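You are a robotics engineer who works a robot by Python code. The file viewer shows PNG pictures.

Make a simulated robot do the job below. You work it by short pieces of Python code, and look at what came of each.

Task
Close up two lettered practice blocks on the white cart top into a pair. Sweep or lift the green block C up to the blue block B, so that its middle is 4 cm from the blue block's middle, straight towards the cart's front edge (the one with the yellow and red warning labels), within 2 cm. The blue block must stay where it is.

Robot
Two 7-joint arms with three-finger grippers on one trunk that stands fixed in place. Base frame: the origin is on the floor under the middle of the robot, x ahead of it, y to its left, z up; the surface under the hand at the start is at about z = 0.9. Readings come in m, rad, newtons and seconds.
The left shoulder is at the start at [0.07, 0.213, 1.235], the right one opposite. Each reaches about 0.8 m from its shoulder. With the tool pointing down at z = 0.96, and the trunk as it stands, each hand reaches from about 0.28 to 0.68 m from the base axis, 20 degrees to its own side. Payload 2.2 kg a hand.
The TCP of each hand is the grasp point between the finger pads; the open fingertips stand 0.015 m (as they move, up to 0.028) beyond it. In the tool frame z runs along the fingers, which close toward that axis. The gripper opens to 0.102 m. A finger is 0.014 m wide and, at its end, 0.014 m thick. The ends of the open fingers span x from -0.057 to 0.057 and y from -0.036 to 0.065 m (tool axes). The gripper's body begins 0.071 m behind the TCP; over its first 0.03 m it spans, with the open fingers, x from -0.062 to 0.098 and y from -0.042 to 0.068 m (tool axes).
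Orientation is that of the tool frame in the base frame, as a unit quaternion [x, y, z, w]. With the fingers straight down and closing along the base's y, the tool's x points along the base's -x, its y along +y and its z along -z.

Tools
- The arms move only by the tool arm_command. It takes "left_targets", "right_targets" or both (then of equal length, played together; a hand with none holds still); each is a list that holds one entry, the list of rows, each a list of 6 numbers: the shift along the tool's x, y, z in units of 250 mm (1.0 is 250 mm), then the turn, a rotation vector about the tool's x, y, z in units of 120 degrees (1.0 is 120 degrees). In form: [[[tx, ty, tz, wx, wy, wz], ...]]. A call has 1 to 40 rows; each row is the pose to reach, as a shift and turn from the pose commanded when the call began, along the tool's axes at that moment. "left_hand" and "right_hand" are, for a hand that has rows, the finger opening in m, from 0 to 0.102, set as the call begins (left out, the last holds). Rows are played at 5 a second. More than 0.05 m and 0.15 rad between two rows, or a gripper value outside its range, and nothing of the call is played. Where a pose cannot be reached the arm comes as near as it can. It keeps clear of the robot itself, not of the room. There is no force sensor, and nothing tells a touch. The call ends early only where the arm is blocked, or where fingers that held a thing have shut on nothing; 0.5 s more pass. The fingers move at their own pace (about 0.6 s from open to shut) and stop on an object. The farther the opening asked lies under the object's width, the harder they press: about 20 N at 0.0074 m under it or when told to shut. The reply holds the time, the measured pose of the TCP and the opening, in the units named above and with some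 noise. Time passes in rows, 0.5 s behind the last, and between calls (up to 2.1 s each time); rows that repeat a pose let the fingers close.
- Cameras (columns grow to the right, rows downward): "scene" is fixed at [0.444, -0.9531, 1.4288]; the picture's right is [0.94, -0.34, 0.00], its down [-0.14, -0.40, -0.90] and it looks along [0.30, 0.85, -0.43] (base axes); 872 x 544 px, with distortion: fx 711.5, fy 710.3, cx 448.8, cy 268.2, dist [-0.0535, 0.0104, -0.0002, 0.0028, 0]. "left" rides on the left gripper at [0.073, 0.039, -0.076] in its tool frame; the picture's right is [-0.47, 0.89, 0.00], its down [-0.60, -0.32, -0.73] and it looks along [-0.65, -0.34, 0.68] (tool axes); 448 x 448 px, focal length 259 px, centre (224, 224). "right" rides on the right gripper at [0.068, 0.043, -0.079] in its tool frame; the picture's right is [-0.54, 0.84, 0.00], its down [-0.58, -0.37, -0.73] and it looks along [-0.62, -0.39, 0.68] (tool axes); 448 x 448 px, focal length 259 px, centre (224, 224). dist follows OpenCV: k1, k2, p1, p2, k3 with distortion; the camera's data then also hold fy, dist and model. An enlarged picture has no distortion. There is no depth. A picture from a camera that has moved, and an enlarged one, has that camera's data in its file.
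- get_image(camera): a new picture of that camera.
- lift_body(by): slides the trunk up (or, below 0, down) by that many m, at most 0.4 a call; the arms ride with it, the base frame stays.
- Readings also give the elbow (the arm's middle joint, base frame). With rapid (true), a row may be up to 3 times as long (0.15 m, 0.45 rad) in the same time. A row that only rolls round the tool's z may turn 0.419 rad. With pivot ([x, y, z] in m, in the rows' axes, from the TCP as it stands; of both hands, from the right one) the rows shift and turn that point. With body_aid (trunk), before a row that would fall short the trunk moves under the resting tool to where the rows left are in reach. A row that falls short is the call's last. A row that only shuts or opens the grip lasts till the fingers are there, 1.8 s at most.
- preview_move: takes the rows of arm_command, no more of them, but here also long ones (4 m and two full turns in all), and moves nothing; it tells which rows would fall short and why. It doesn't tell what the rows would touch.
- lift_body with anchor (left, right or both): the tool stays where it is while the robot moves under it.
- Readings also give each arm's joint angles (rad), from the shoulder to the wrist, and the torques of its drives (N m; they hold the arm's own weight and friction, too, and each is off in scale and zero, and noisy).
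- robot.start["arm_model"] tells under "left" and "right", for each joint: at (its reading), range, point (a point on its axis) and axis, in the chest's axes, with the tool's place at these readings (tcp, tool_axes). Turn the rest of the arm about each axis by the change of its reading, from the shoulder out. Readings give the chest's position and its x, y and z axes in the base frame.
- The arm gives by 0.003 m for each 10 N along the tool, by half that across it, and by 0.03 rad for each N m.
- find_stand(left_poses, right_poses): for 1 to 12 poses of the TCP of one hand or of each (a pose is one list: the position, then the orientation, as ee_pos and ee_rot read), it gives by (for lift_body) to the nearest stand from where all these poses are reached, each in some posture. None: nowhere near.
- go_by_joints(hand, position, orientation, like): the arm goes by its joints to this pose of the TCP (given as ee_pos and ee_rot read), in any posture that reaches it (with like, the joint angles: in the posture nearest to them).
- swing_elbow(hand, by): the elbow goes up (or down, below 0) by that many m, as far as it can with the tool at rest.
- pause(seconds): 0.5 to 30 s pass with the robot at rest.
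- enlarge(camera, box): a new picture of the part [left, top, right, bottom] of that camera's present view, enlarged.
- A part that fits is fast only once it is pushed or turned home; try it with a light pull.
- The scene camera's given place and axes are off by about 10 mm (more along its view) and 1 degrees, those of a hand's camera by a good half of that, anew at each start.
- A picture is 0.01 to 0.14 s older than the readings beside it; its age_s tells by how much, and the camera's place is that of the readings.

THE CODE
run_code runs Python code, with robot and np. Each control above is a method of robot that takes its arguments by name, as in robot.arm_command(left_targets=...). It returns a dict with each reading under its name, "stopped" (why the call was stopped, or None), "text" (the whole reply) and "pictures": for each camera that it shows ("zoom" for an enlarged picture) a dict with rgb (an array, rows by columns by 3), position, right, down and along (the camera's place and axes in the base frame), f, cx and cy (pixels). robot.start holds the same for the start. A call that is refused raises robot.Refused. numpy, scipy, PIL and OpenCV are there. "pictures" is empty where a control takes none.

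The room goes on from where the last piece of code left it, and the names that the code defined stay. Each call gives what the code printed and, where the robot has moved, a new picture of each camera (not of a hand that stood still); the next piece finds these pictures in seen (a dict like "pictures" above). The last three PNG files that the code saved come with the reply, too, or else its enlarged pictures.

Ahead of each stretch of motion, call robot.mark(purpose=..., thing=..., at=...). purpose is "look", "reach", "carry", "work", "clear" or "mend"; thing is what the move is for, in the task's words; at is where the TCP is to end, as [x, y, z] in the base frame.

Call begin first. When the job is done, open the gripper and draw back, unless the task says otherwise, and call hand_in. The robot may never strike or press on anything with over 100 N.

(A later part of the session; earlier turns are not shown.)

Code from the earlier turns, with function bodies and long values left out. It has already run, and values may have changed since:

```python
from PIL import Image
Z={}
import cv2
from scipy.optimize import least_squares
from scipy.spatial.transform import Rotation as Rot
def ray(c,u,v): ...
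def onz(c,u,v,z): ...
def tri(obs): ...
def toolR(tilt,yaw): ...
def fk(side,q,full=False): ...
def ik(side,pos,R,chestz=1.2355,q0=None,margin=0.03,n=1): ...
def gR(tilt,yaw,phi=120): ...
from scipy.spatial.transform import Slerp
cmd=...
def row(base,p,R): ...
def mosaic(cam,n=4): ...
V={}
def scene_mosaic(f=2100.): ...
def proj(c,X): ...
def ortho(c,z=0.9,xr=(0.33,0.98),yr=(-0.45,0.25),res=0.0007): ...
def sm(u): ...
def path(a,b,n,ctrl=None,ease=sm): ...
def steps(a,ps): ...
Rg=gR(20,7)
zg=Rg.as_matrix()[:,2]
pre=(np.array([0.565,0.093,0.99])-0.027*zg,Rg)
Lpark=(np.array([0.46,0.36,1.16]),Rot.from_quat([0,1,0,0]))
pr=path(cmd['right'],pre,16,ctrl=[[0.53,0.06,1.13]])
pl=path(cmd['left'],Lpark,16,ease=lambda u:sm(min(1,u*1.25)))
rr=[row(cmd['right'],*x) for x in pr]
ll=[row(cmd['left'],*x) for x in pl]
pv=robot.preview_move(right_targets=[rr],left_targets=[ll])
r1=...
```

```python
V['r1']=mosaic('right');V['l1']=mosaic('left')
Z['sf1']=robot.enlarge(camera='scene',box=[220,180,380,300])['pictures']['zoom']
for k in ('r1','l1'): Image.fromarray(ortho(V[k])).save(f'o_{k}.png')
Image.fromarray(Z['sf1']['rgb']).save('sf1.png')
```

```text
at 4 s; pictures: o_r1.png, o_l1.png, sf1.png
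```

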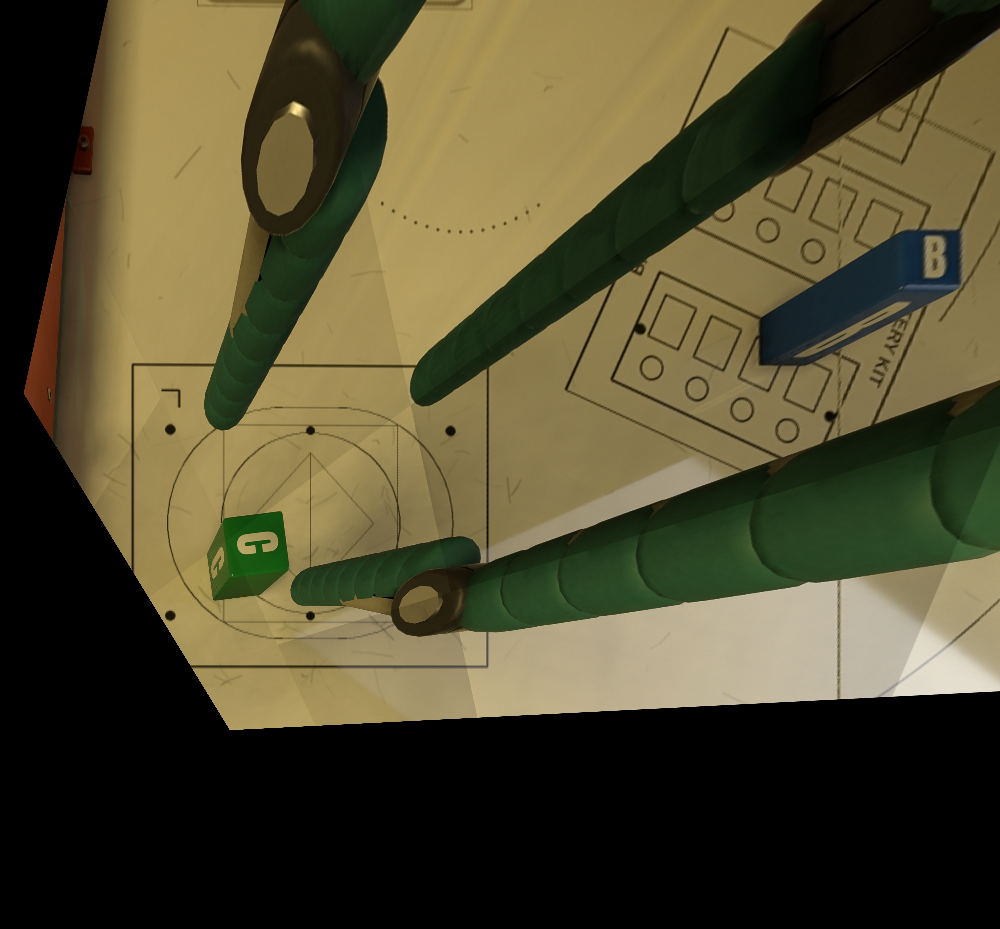

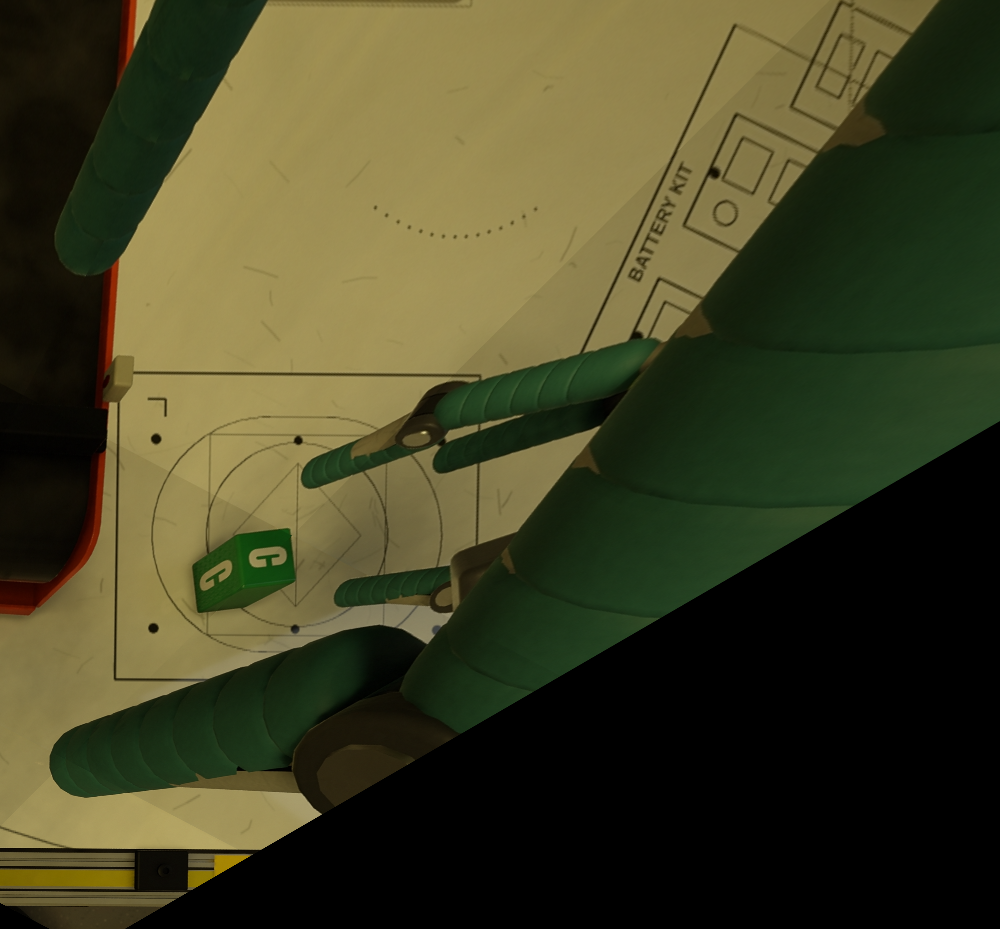

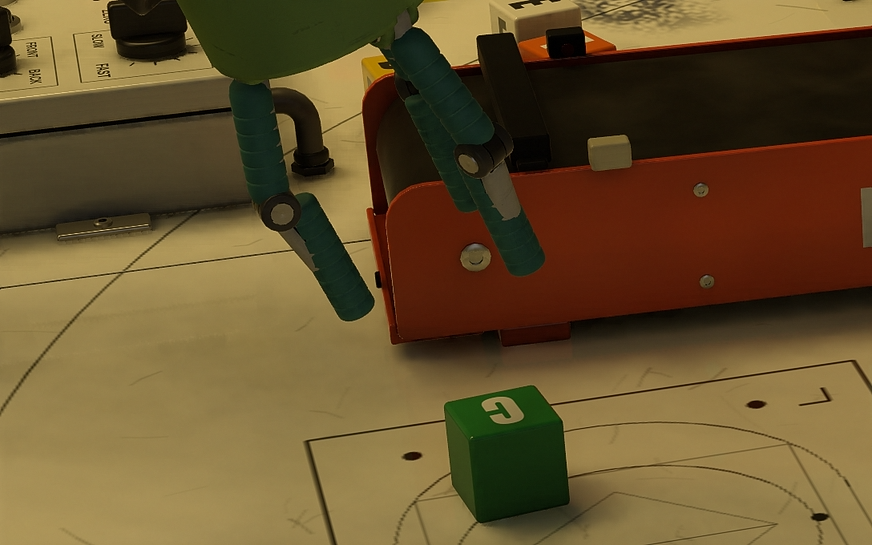

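```python
O={k:cv2.cvtColor(ortho(V[k]),cv2.COLOR_RGB2GRAY).astype(np.float32) for k in V}
def o2w(c,r): return np.array([0.98-r*0.0007,0.25-c*0.0007,0.9])
T={
'd1':dict(s0=(146,411),l0=(158,436),r1=(170,429),l1=(156,439)),
'd2':dict(s0=(290,413),l0=(300,438),r1=(310,430),l1=(298,440)),
'd3':dict(s0=(433,414),l0=(443,439),r1=(450,431)),
'd4':dict(s0=(147,600),l0=(156,625),r1=(170,615),l1=(153,628)),
'd5':dict(s0=(290,601),l0=(298,626),r1=(310,616),l1=(295,629)),
'd6':dict(s0=(434,603),r0=(459,619)),
'c1':dict(s0=(107,345),l0=(121,370),r1=(133,364)),
'c2':dict(s0=(472,349),l0=(482,374),l1=(480,376)),
'c3':dict(s0=(472,655),r0=(497,670),r1=(487,666)),
'c4':dict(s0=(110,651),l1=(115,679)),
'b1':dict(s0=(629,311),r0=(653,328),l0=(639,335),r1=(640,328)),
'b2':dict(s0=(826,402),r0=(848,417),r1=(830,415)),
'b3':dict(s0=(702,149),r0=(726,168),l0=(716,171),l1=(714,173)),
'b4':dict(s0=(900,241),r0=(921,257)),
'k1':dict(s0=(552,373),r0=(577,389),l0=(562,397),r1=(566,389)),
'k2':dict(s0=(599,364),r0=(624,380),l0=(609,387),r1=(612,380)),
'k3':dict(s0=(673,202),r0=(697,220),l0=(686,225),l1=(684,226)),
'k4':dict(s0=(807,459),r0=(829,473)),
'k5':dict(r0=(743,24),l0=(736,23),r1=(728,28),l1=(735,25)),
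'k6':dict(s0=(902,143),r0=(923,160),l0=(916,164),r1=(905,162)),
'x1':dict(s0=(837,715),r0=(858,728)),
}
obs=[]
for n,d in T.items():
    ks=list(d);c0,r0_=d[ks[0]];h=9
    tp=O[ks[0]][r0_-h:r0_+h+1,c0-h:c0+h+1]
    for k in ks:
        c,r=d[k]
        if k!=ks[0]:
            m=cv2.matchTemplate(O[k][r-h-3:r+h+4,c-h-3:c+h+4],tp,cv2.TM_CCOEFF_NORMED)
            i,j=np.unravel_index(m.argmax(),m.shape)
            if 0<i<6 and 0<j<6 and m.max()>0.7:
                di=0.5*(m[i-1,j]-m[i+1,j])/(m[i-1,j]-2*m[i,j]+m[i+1,j]);dj=0.5*(m[i,j-1]-m[i,j+1])/(m[i,j-1]-2*m[i,j]+m[i,j+1])
                c,r=c+j-3+dj,r+i-3+di
            else: print('skip',n,k,m.max());continue
        obs.append((n,k,proj(V[k],o2w(c,r))))
names=list(T);views=list(V)
def adj(c,p):
    M=np.c_[c['right'],c['down'],c['along']];M=Rot.from_matrix(M).as_matrix();M2=M@Rot.from_rotvec(p[3:]).as_matrix()
    o=dict(c);o.update(position=c['position']+M@p[:3],right=M2[:,0],down=M2[:,1],along=M2[:,2]);return o
def unpack(x):
    mount={'r':x[0:6],'l':x[6:12],'s':x[12:18]};zt=x[18]
    pv={k:x[19+6*i:25+6*i] for i,k in enumerate(views)};o=19+6*len(views)
    pts={n:np.r_[x[o+2*i:o+2*i+2],zt] for i,n in enumerate(names)}
    return mount,zt,pv,pts
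def res(x):
    mount,zt,pv,pts=unpack(x);cams={k:adj(V[k],mount[k[0]]+pv[k]) for k in views}
    r=[(proj(cams[k],pts[n])-uv)/0.7 for n,k,uv in obs]
    r+=[mount[m]/np.array([.004]*3+[.007]*3)/(2 if m=='s' else 1) for m in mount]
    r+=[pv[k]/np.array([.0005]*3+[.001]*3) for k in views]
    return np.concatenate(r+[[(zt-0.9)/0.02]])
x0=np.r_[np.zeros(18),0.9,np.zeros(6*len(views)),np.concatenate([o2w(*list(T[n].values())[-1])[:2] for n in names])]
sol=least_squares(res,x0,x_scale=0.001);mount,zt,pv,pts=unpack(sol.x)
cov=np.linalg.inv(sol.jac.T@sol.jac);sd=np.sqrt(np.diag(cov))
print(mount,zt,sd[18],sd[19+6*len(views):][:10],np.sqrt(np.mean(sol.fun[:2*len(obs)]**2)))
cams={k:adj(V[k],mount[k[0]]+pv[k]) for k in views}
def sheet(ks,c,z,half=0.04):
    return np.hstack([ortho(cams[k],z,(c[0]-half,c[0]+half),(c[1]-half,c[1]+half),0.0002)[:400,:400] for k in ks])
Image.fromarray(np.vstack([sheet(['r1','l0','s0'],(0.58,0.09),zt+0.034),sheet(['r0','r1','s0'],(0.74,-0.30),zt+0.034)])).save('tops.png')
```

```text
skip c2 l1 0.44486892
{'r': array([ 0.001 , -0.0016, -0.0059, -0.0037, -0.0018, -0.0014]), 'l': array([-0.0028,  0.0077,  0.0047,  0.007 ,  0.0011, -0.007 ]), 's': array([ 0.0057,  0.0012, -0.0224, -0.0065, -0.0093,  0.0023])} 0.8981214275476821 0.002636357154642202 [0.002  0.0021 0.0019 0.0021 0.0018 0.0021 0.0021 0.0022 0.002  0.0021] 0.24852004255861268
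at 4 s; pictures: tops.png
```

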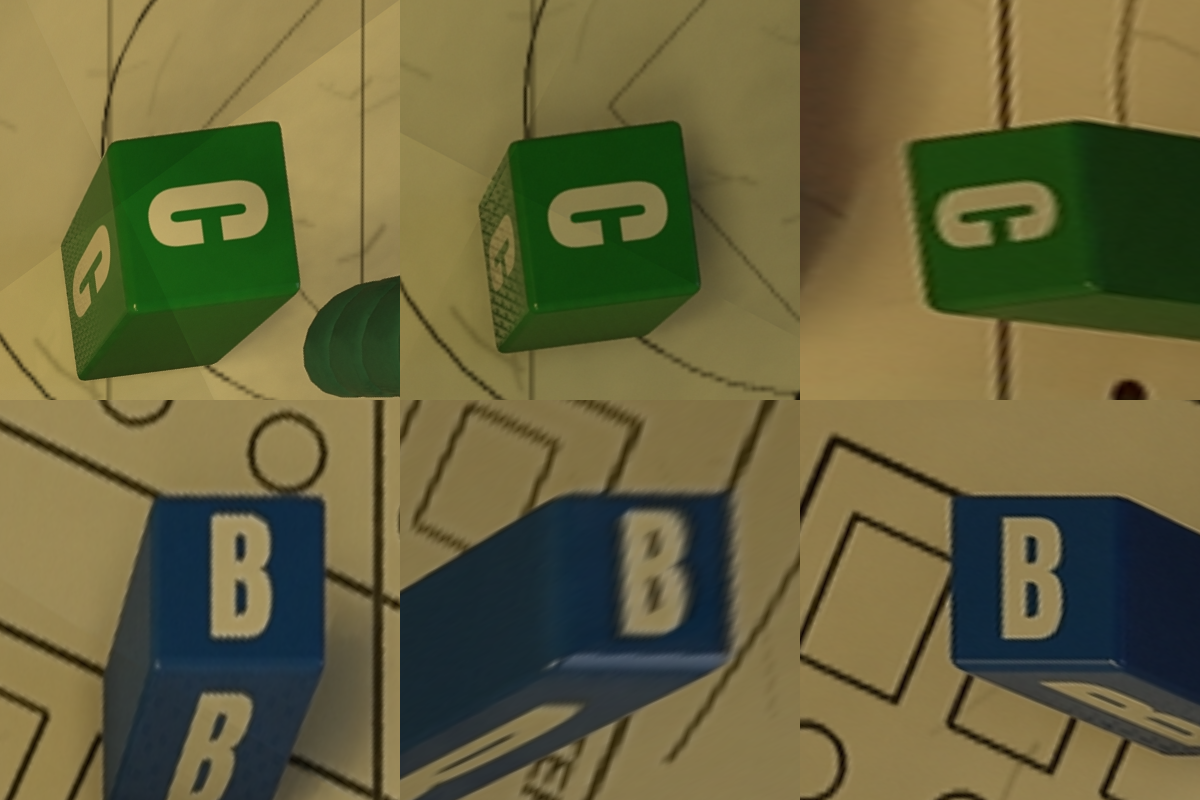

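```python
def fingers(p,R,op,ext):
    out=[]
    for a in (90,-30,210):
        c=np.array([np.cos(np.radians(a)),np.sin(np.radians(a)),0])*(op/2+0.007)
        th=np.linspace(0,2*np.pi,40)
        for zz in (ext,ext-0.03):
            out.append(p+R.apply(c+np.c_[0.007*np.cos(th),0.007*np.sin(th),np.full(40,zz)]))
    return out
def cube(c,yaw,a=0.035):
    R=Rot.from_euler('z',yaw,degrees=True);q=np.array([[1,1],[1,-1],[-1,-1],[-1,1],[1,1]])*a/2
    lo=c+R.apply(np.c_[q,np.full(5,-a/2)]);hi=c+R.apply(np.c_[q,np.full(5,a/2)])
    return [lo,hi]+[np.array([l,h]) for l,h in zip(lo[:4],hi[:4])]
def draw(c,curves,crop=True):
    im=c['rgb'].copy();al=[]
    for cu in curves:
        uv=proj(c,cu)-0.5;al.append(uv);cv2.polylines(im,[np.round(uv*16).astype(np.int32)],False,(255,60,255),1,cv2.LINE_AA,4)
    if crop:
        al=np.vstack(al);lo=np.maximum(al.min(0)-50,0).astype(int);hi=(al.max(0)+50).astype(int);im=im[lo[1]:hi[1],lo[0]:hi[0]]
        k=900/max(im.shape[:2]);im=cv2.resize(im,None,fx=k,fy=k,interpolation=cv2.INTER_CUBIC)
    return Image.fromarray(im)
Cc=np.array([0.577,0.0895,zt+0.0175]);Bc=np.array([0.743,-0.3074,zt+0.0175])
pm=np.array(r1['right_ee_pos']);Rm=Rot.from_quat(r1['right_ee_rot'])
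cv=fingers(pm,Rm,r1['right_opening'],0.026)+cube(Cc,6.8)
draw(cams['r1'],cv).save('a.png');draw(cams['l1'],cv).save('b.png');draw(adj(Z['sf1'],mount['s']+pv['s0']),cv).save('c.png')
```

```text
at 4 s; pictures: a.png, b.png, c.png
```

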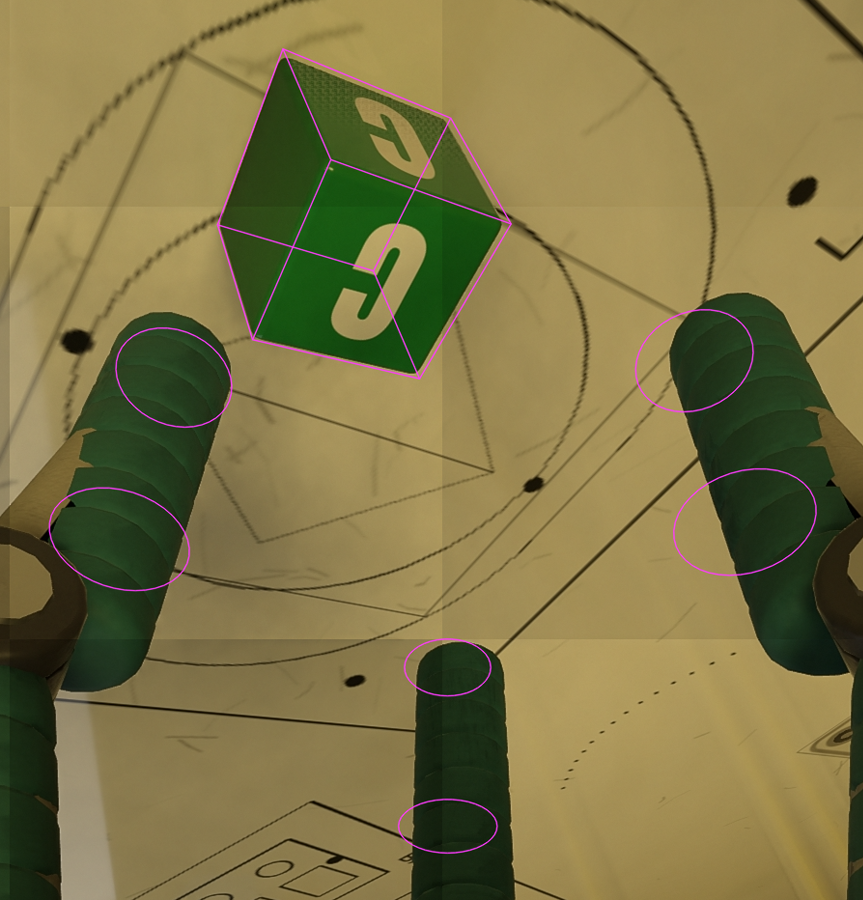

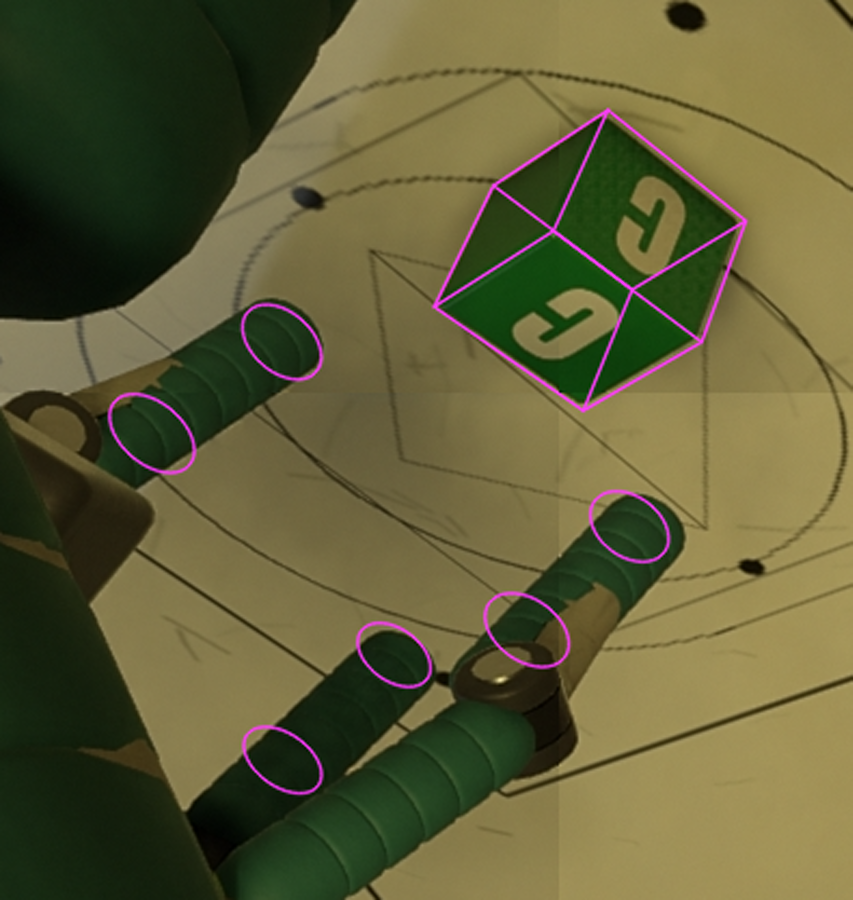

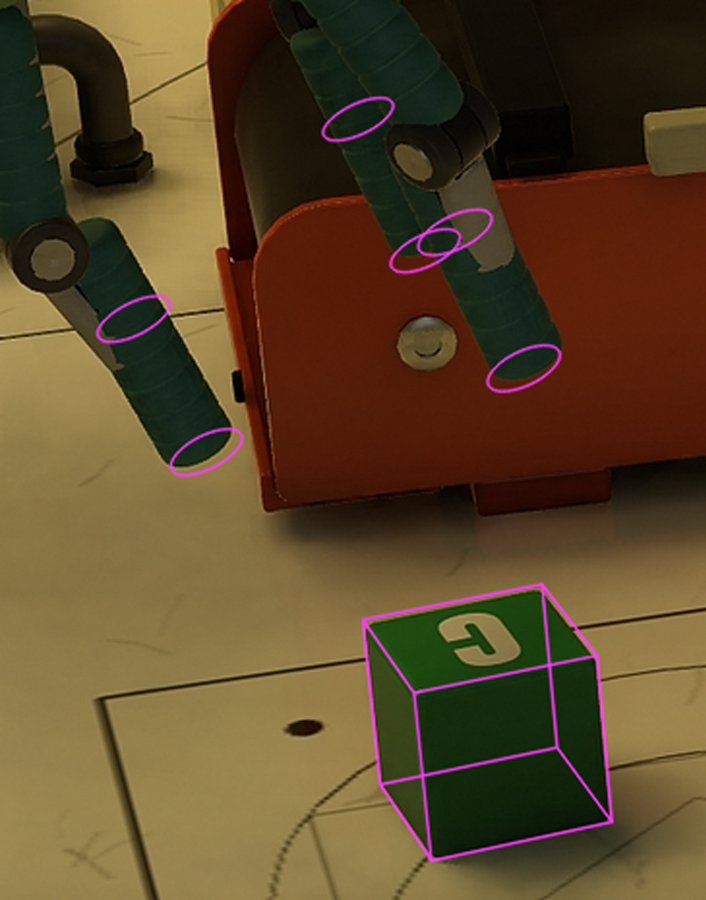

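```python
def go(ps,hand=None):
    st=steps(cmd['right'],ps);assert st[0]<0.05 and st[1]<0.15,st
    kw={} if hand is None else {'right_hand':hand}
    r=robot.arm_command(right_targets=[[row(cmd['right'],*x) for x in ps]],**kw)
    cmd['right']=ps[-1]
    print('stopped',r['stopped'],'pos',r['right_ee_pos'],'want',ps[-1][0],'rot',r['right_ee_rot'],ps[-1][1].as_quat(),'open',r['right_opening'],'q',r['right_joint angles'],'tq',r['right_joint torques'],'chest',r['chest position'])
    return r
Cc=np.array([0.5763,0.0882,zt+0.0175])
Eg=np.array([Cc[0]+0.0012,Cc[1],0.9165])
grasp=(Eg-0.0275*zg,Rg)
robot.mark(purpose='reach',thing='green block C',at=[float(v) for v in grasp[0]])
r2=go(path(cmd['right'],grasp,9,ctrl=[grasp[0]+np.array([-0.002,0,0.04])]))
V['r2']=mosaic('right')
Z['sf2']=robot.enlarge(camera='scene',box=[250,220,380,310])['pictures']['zoom']
Z['lf2']=robot.enlarge(camera='left',box=[70,170,160,260])['pictures']['zoom']
Image.fromarray(V['r2']['rgb'][400:1300,450:1350]).save('a.png');Image.fromarray(Z['sf2']['rgb']).save('b.png');Image.fromarray(Z['lf2']['rgb']).save('c.png')
```

```text
stopped None pos [0.567, 0.086, 0.9419] want [0.5682 0.0871 0.9423] rot [0.194, 0.966, 0.055, 0.163] [-0.1963 -0.965  -0.0551 -0.1647] open 0.0594 q [1.504, -0.079, -1.817, 1.101, -1.847, 1.175, -1.456] tq [16.53, -1.37, 6.87, -0.72, -0.26, -0.17, -0.02] chest [-0.0004, 0.0003, 1.2363]
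at 6 s; pictures: scene, right, a.png, b.png, c.png
```

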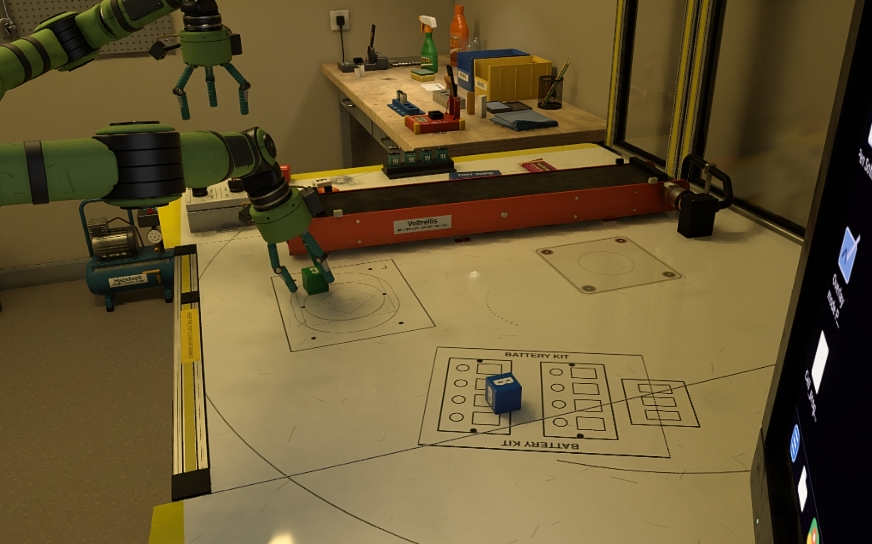

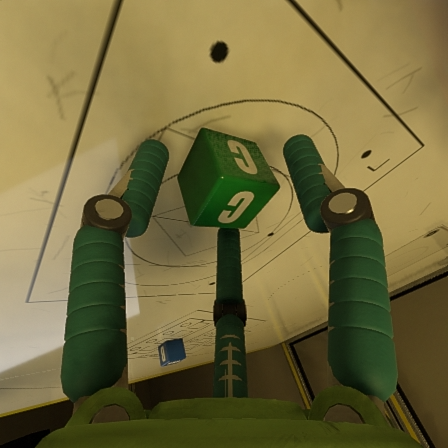

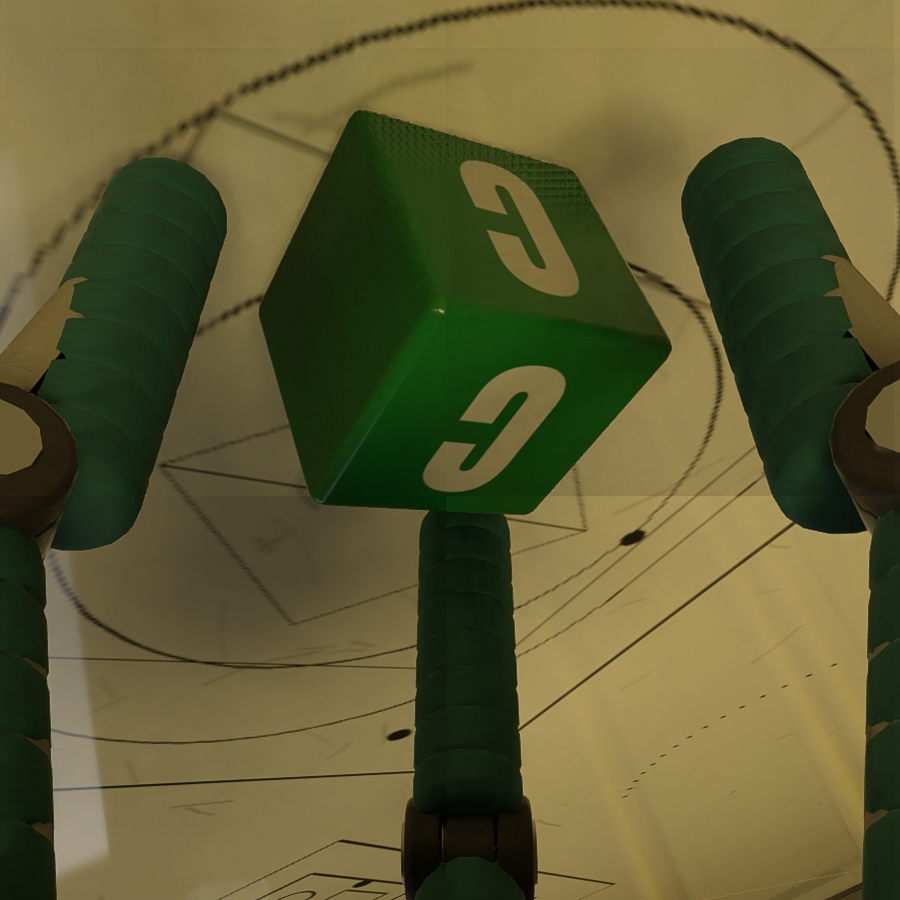

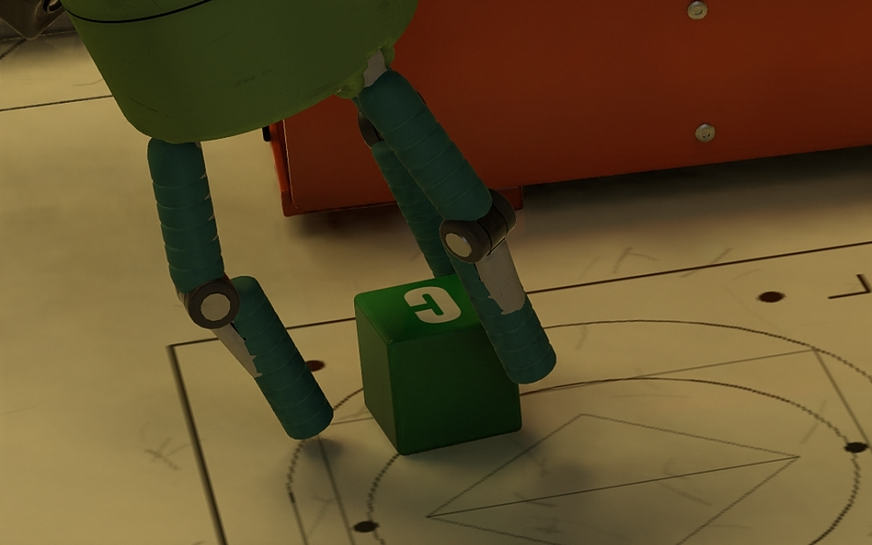

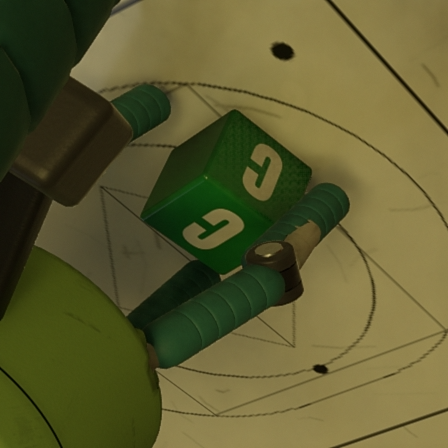

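```python
r3=go([grasp],hand=0.032)
V['r3']=mosaic('right')
Z['sf3']=robot.enlarge(camera='scene',box=[250,220,380,310])['pictures']['zoom']
Z['lf3']=robot.enlarge(camera='left',box=[70,170,160,260])['pictures']['zoom']
Image.fromarray(V['r3']['rgb'][400:1300,450:1350]).save('a.png');Image.fromarray(Z['sf3']['rgb']).save('b.png');Image.fromarray(Z['lf3']['rgb']).save('c.png')
```

```text
stopped None pos [0.5657, 0.0878, 0.9419] want [0.5682 0.0871 0.9423] rot [0.196, 0.965, 0.053, 0.166] [-0.1963 -0.965  -0.0551 -0.1647] open 0.0389 q [1.506, -0.079, -1.82, 1.115, -1.857, 1.173, -1.44] tq [17.23, -0.24, 6.74, -0.57, -0.37, -0.02, 0.0] chest [-0.0005, 0.0004, 1.2363]
at 7 s; pictures: scene, right, a.png, b.png, c.png
```

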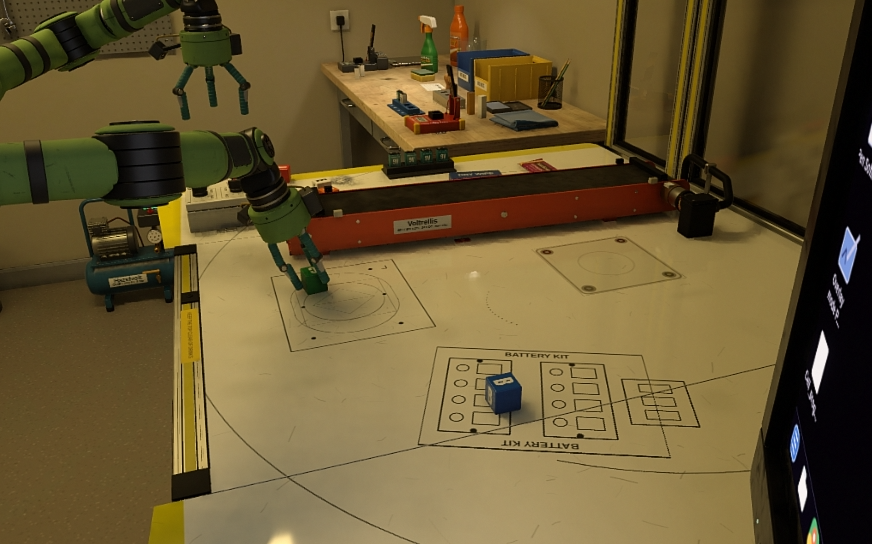

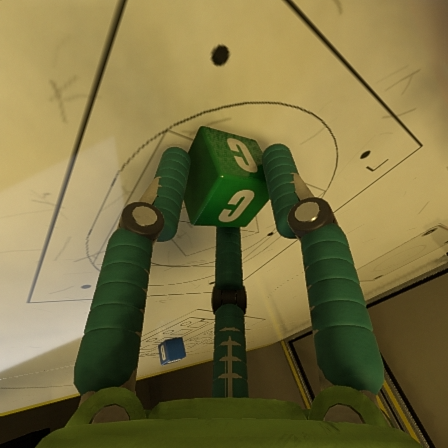

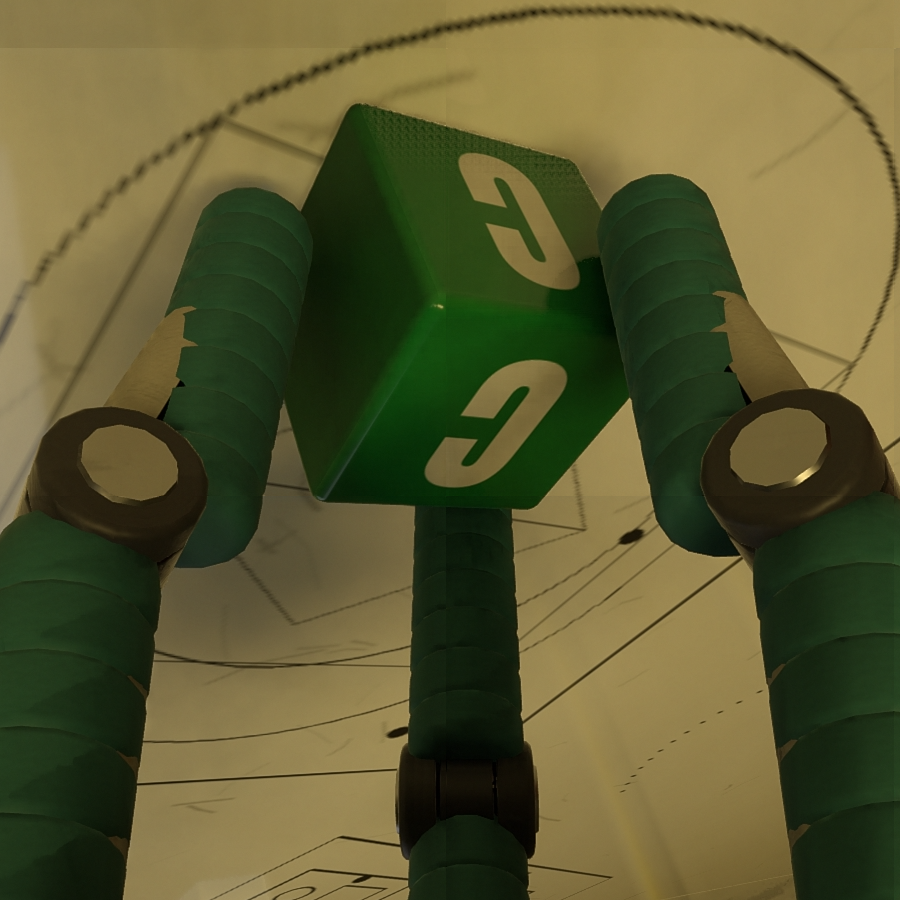

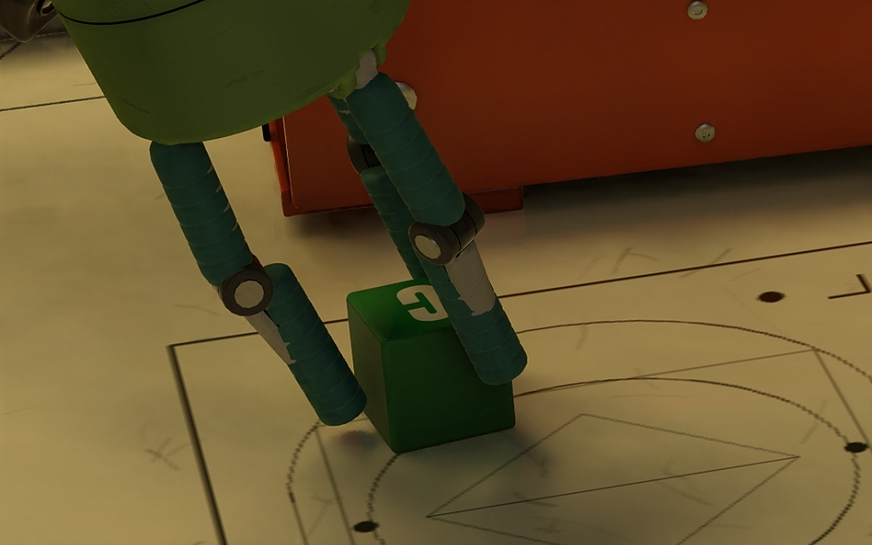

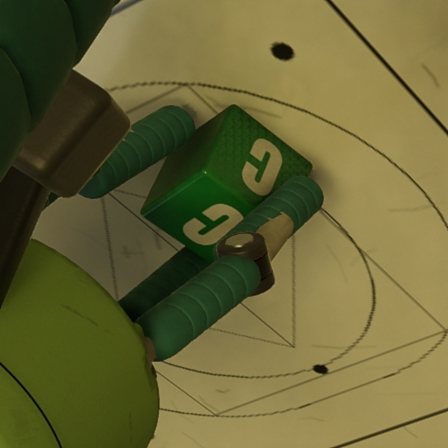

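```python
Rp=gR(20,0)
off=Rot.from_euler('z',-7,degrees=True).apply([0.0085,0.0015,0])
prep=(np.array([0.690,-0.308,grasp[0][2]+0.022])-off,Rp)
ps=path(cmd['right'],prep,22,ctrl=[grasp[0]+[0,0,0.07],prep[0]+[-0.02,0.02,0.05]])
print(steps(cmd['right'],ps))
pvw=robot.preview_move(right_targets=[[row(cmd['right'],*x) for x in ps]]);print(pvw['text'])
assert 'every row is in reach' in pvw['text']
robot.mark(purpose='carry',thing='green block C',at=[float(v) for v in prep[0]])
r4=go(ps)
V['r4']=mosaic('right')
Z['sf4']=robot.enlarge(camera='scene',box=[400,320,560,440])['pictures']['zoom']
Image.fromarray(V['r4']['rgb'][400:1300,450:1350]).save('a.png');Image.fromarray(Z['sf4']['rgb']).save('b.png')
```

```text
(np.float64(0.0406395050853336), 0.008307032916141375)
every row is in reach
stopped None pos [0.6815, -0.308, 0.9642] want [ 0.6814 -0.3085  0.9643] rot [0.256, 0.951, 0.046, 0.168] [-0.2549 -0.9513 -0.0449 -0.1677] open 0.0389 q [1.504, 0.583, -1.733, 0.862, -1.588, 1.049, -2.306] tq [18.35, -0.38, 6.3, -0.99, 0.0, -0.46, -0.03] chest [-0.0004, 0.0003, 1.2364]
at 11 s; pictures: scene, right, a.png, b.png
```

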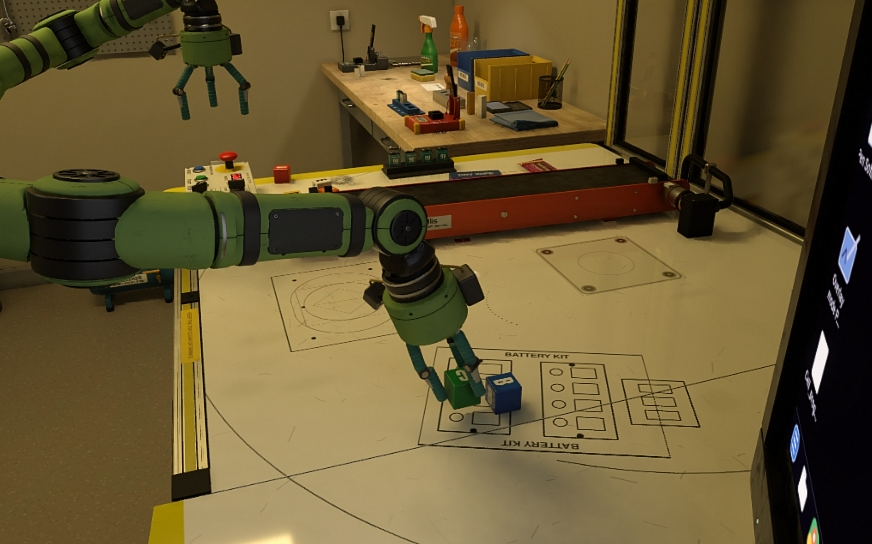

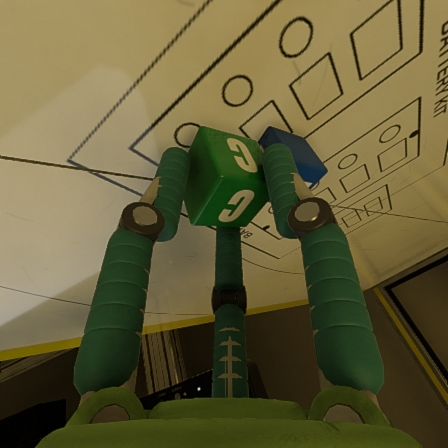

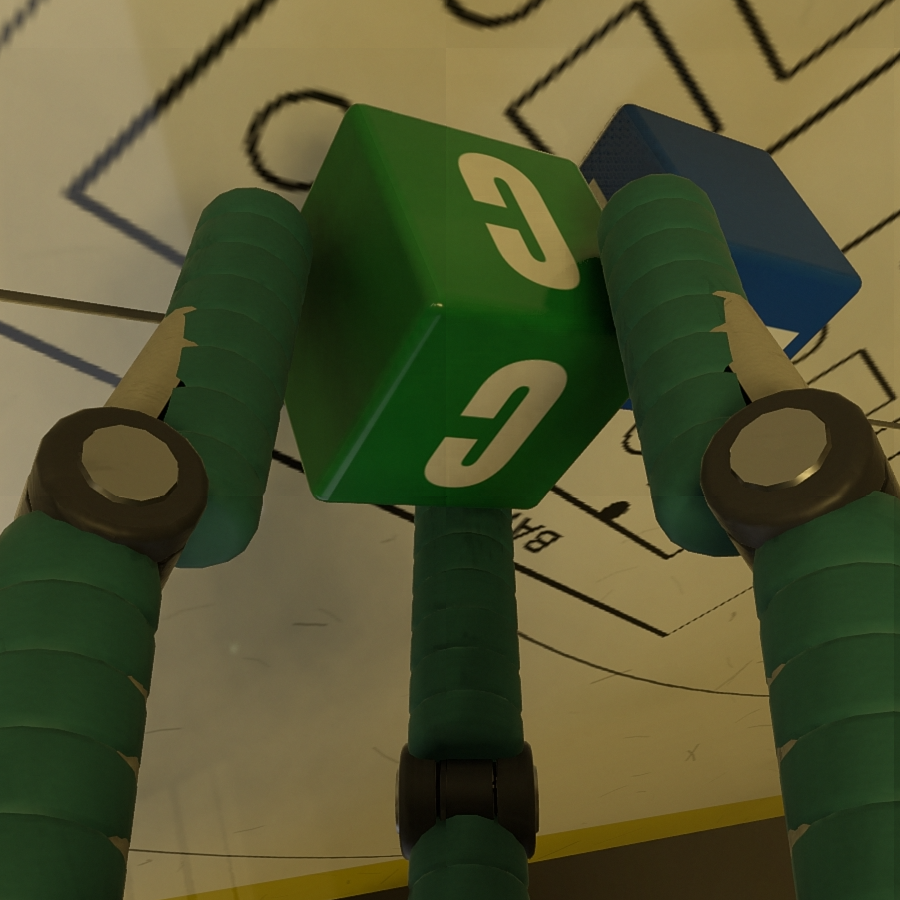

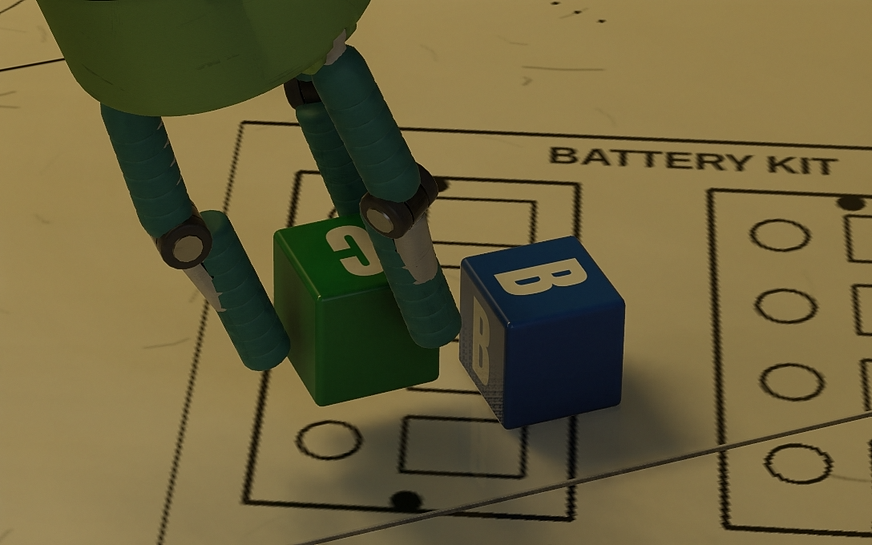

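```python
cs=adj(Z['sf4'],mount['s']+pv['s0']);cr=adj(V['r4'],mount['r'])
Ch=np.array([0.690,-0.308,zt+0.0175+0.022])
cv=cube(Ch,-0.2)+cube(Bc,-0.5)
draw(cs,cv).save('a.png');draw(cr,cv).save('b.png')
print('rail',[onz(adj(Z['sE'],mount['s']+pv['s0']),u,v,zt) for u,v in [(305,121),(323,466)]])
```

```text
rail [array([0.3918, 0.3104, 0.8981]), array([ 0.3882, -0.3479,  0.8981])]
at 11 s; pictures: a.png, b.png
```

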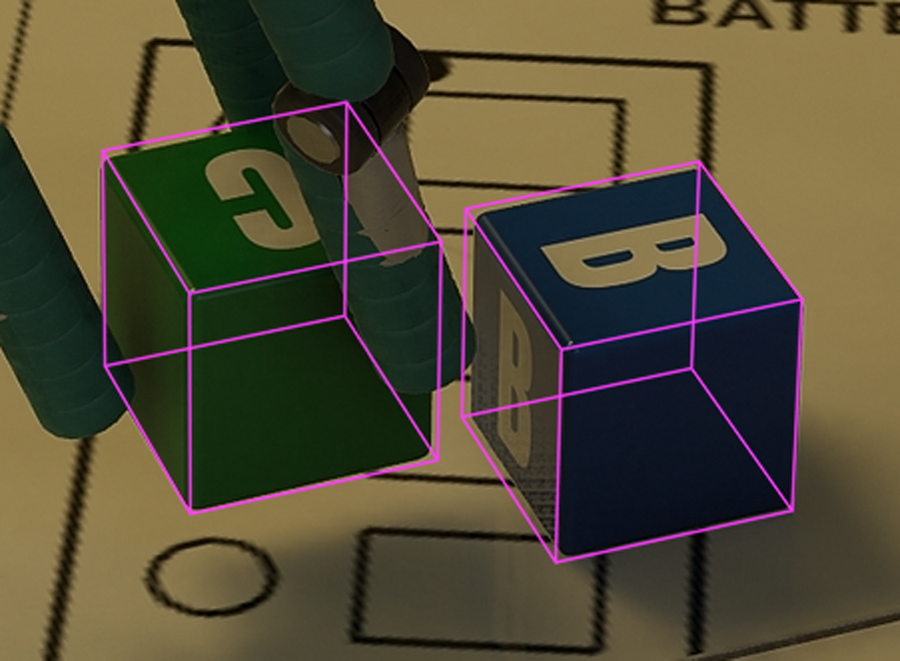

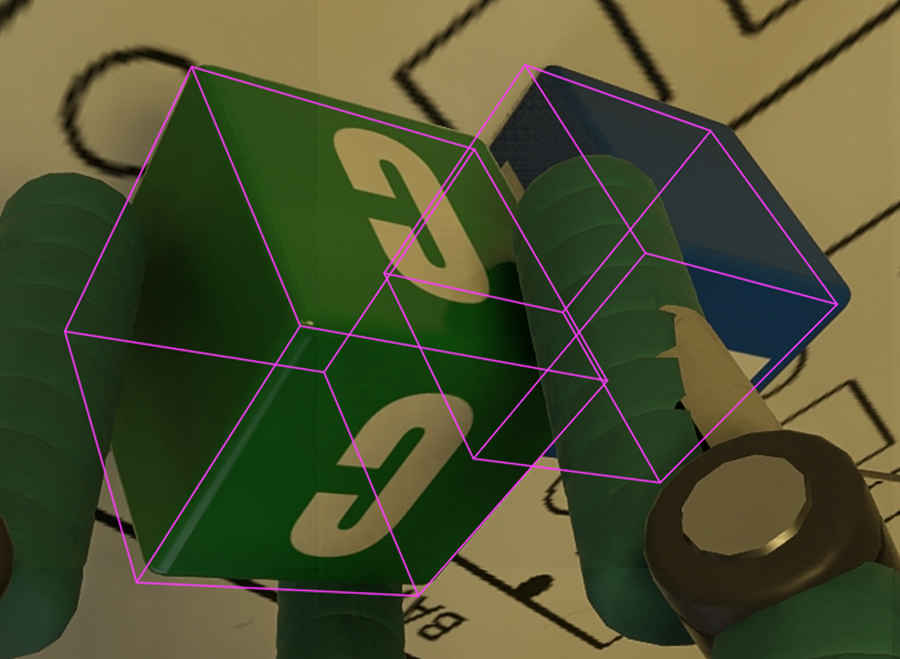

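```python
place=(np.array([prep[0][0]+0.0128,prep[0][1]+0.0007,grasp[0][2]-0.0003]),Rp)
ps=path(cmd['right'],place,7,ctrl=[place[0]+[-0.001,0,0.012]])
print(robot.preview_move(right_targets=[[row(cmd['right'],*x) for x in ps]])['text'])
robot.mark(purpose='carry',thing='green block C',at=[float(v) for v in place[0]])
r5=go(ps)
Z['sf5']=robot.enlarge(camera='scene',box=[420,345,560,435])['pictures']['zoom']
cs=adj(Z['sf5'],mount['s']+pv['s0'])
draw(cs,cube(np.array([0.7028,-0.3073,zt+0.0175]),-0.2)+cube(Bc,-0.5)).save('a.png');Image.fromarray(Z['sf5']['rgb']).save('b.png')
```

```text
every row is in reach
stopped None pos [0.6933, -0.3081, 0.9412] want [ 0.6942 -0.3078  0.942 ] rot [0.256, 0.951, 0.046, 0.168] [-0.2549 -0.9513 -0.0449 -0.1677] open 0.0389 q [1.449, 0.49, -1.71, 0.679, -1.559, 1.019, -2.402] tq [18.78, 0.41, 4.77, -0.34, -0.05, -0.32, 0.06] chest [-0.0003, 0.0005, 1.2365]
at 13 s; pictures: scene, right, a.png, b.png
```

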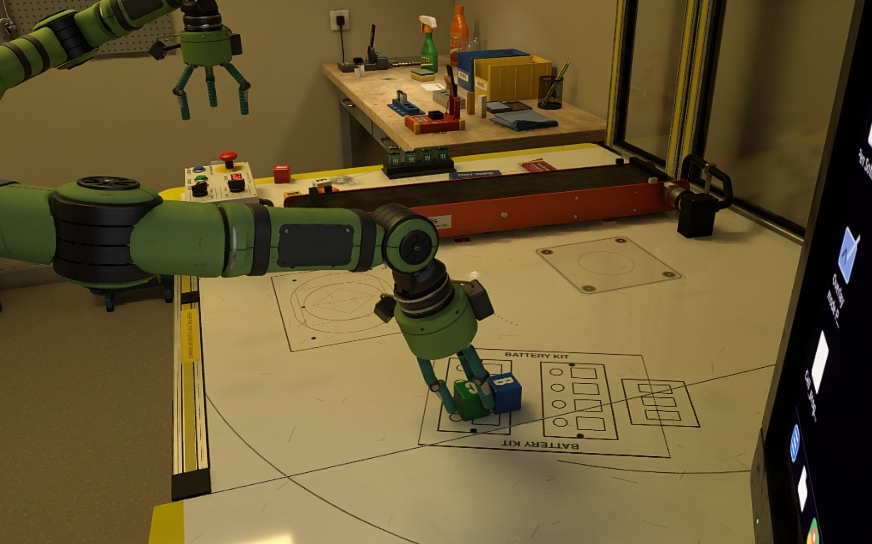

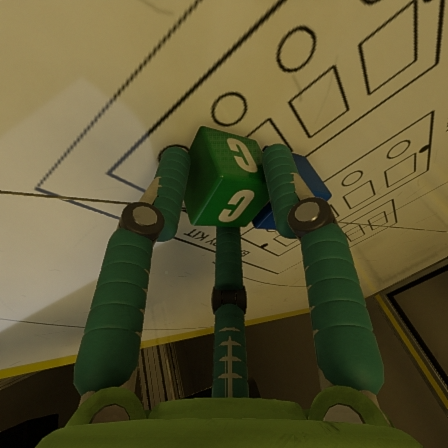

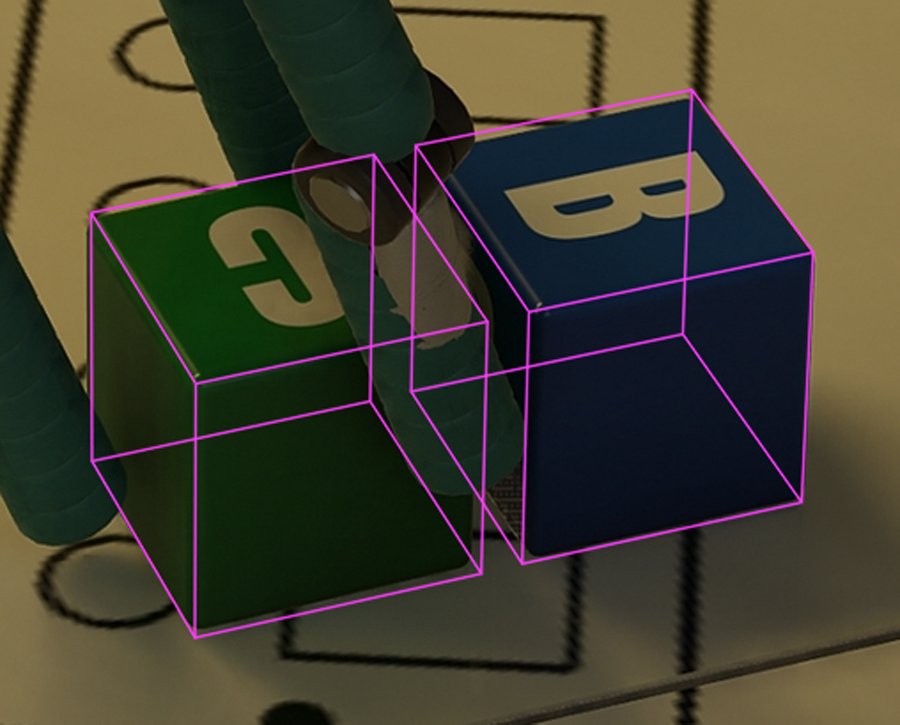

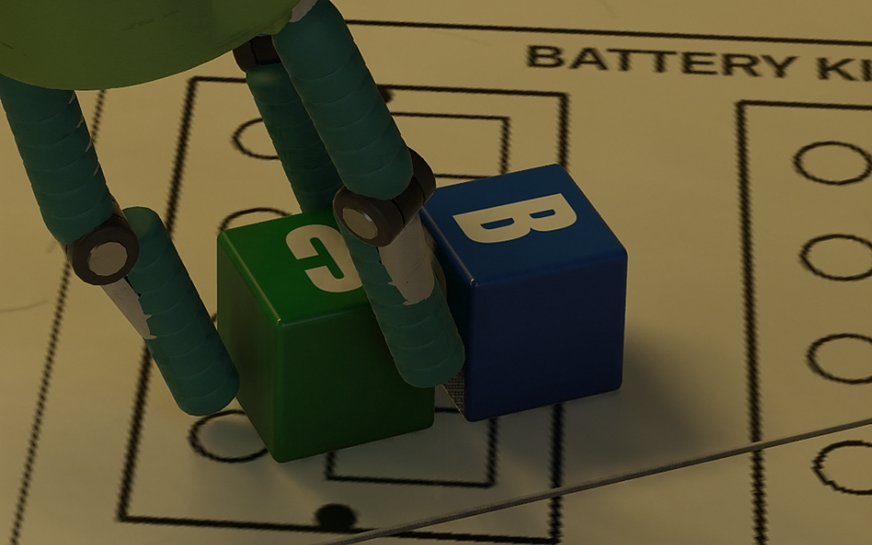

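```python
back=(np.array([0.62,-0.30,1.08]),Rp)
robot.mark(purpose='clear',thing='green block C',at=[float(v) for v in back[0]])
r6=go([place],hand=0.06)
assert r6['right_opening']>0.053
r7=go(path(cmd['right'],back,12,ctrl=[place[0]+[-0.012,0,0.08]]))
Z['sf7']=robot.enlarge(camera='scene',box=[455,348,555,438])['pictures']['zoom']
c7=adj(Z['sf7'],mount['s']+pv['s0']);c0=adj(Z['sB'],mount['s']+pv['s0'])
f=lambda c:ortho(c,zt+0.035,(0.67,0.78),(-0.35,-0.265),0.0002)
Image.fromarray(np.hstack([f(c0),f(c7)])).save('a.png');Image.fromarray(Z['sf7']['rgb']).save('b.png')
```

```text
stopped None pos [0.6931, -0.3075, 0.9411] want [ 0.6942 -0.3078  0.942 ] rot [0.255, 0.951, 0.046, 0.169] [-0.2549 -0.9513 -0.0449 -0.1677] open 0.058 q [1.447, 0.492, -1.712, 0.681, -1.559, 1.016, -2.403] tq [18.55, 0.46, 5.35, -0.95, -0.03, -0.38, -0.02] chest [-0.0003, 0.0003, 1.2364]
stopped None pos [0.62, -0.301, 1.0803] want [ 0.62 -0.3   1.08] rot [0.255, 0.951, 0.046, 0.169] [-0.2549 -0.9513 -0.0449 -0.1677] open 0.058 q [1.752, 0.831, -1.712, 1.367, -1.63, 1.286, -2.065] tq [16.45, -1.66, 8.35, -1.11, -0.1, -0.22, -0.02] chest [-0.0003, 0.0005, 1.2364]
at 16 s; pictures: scene, right, a.png, b.png
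```

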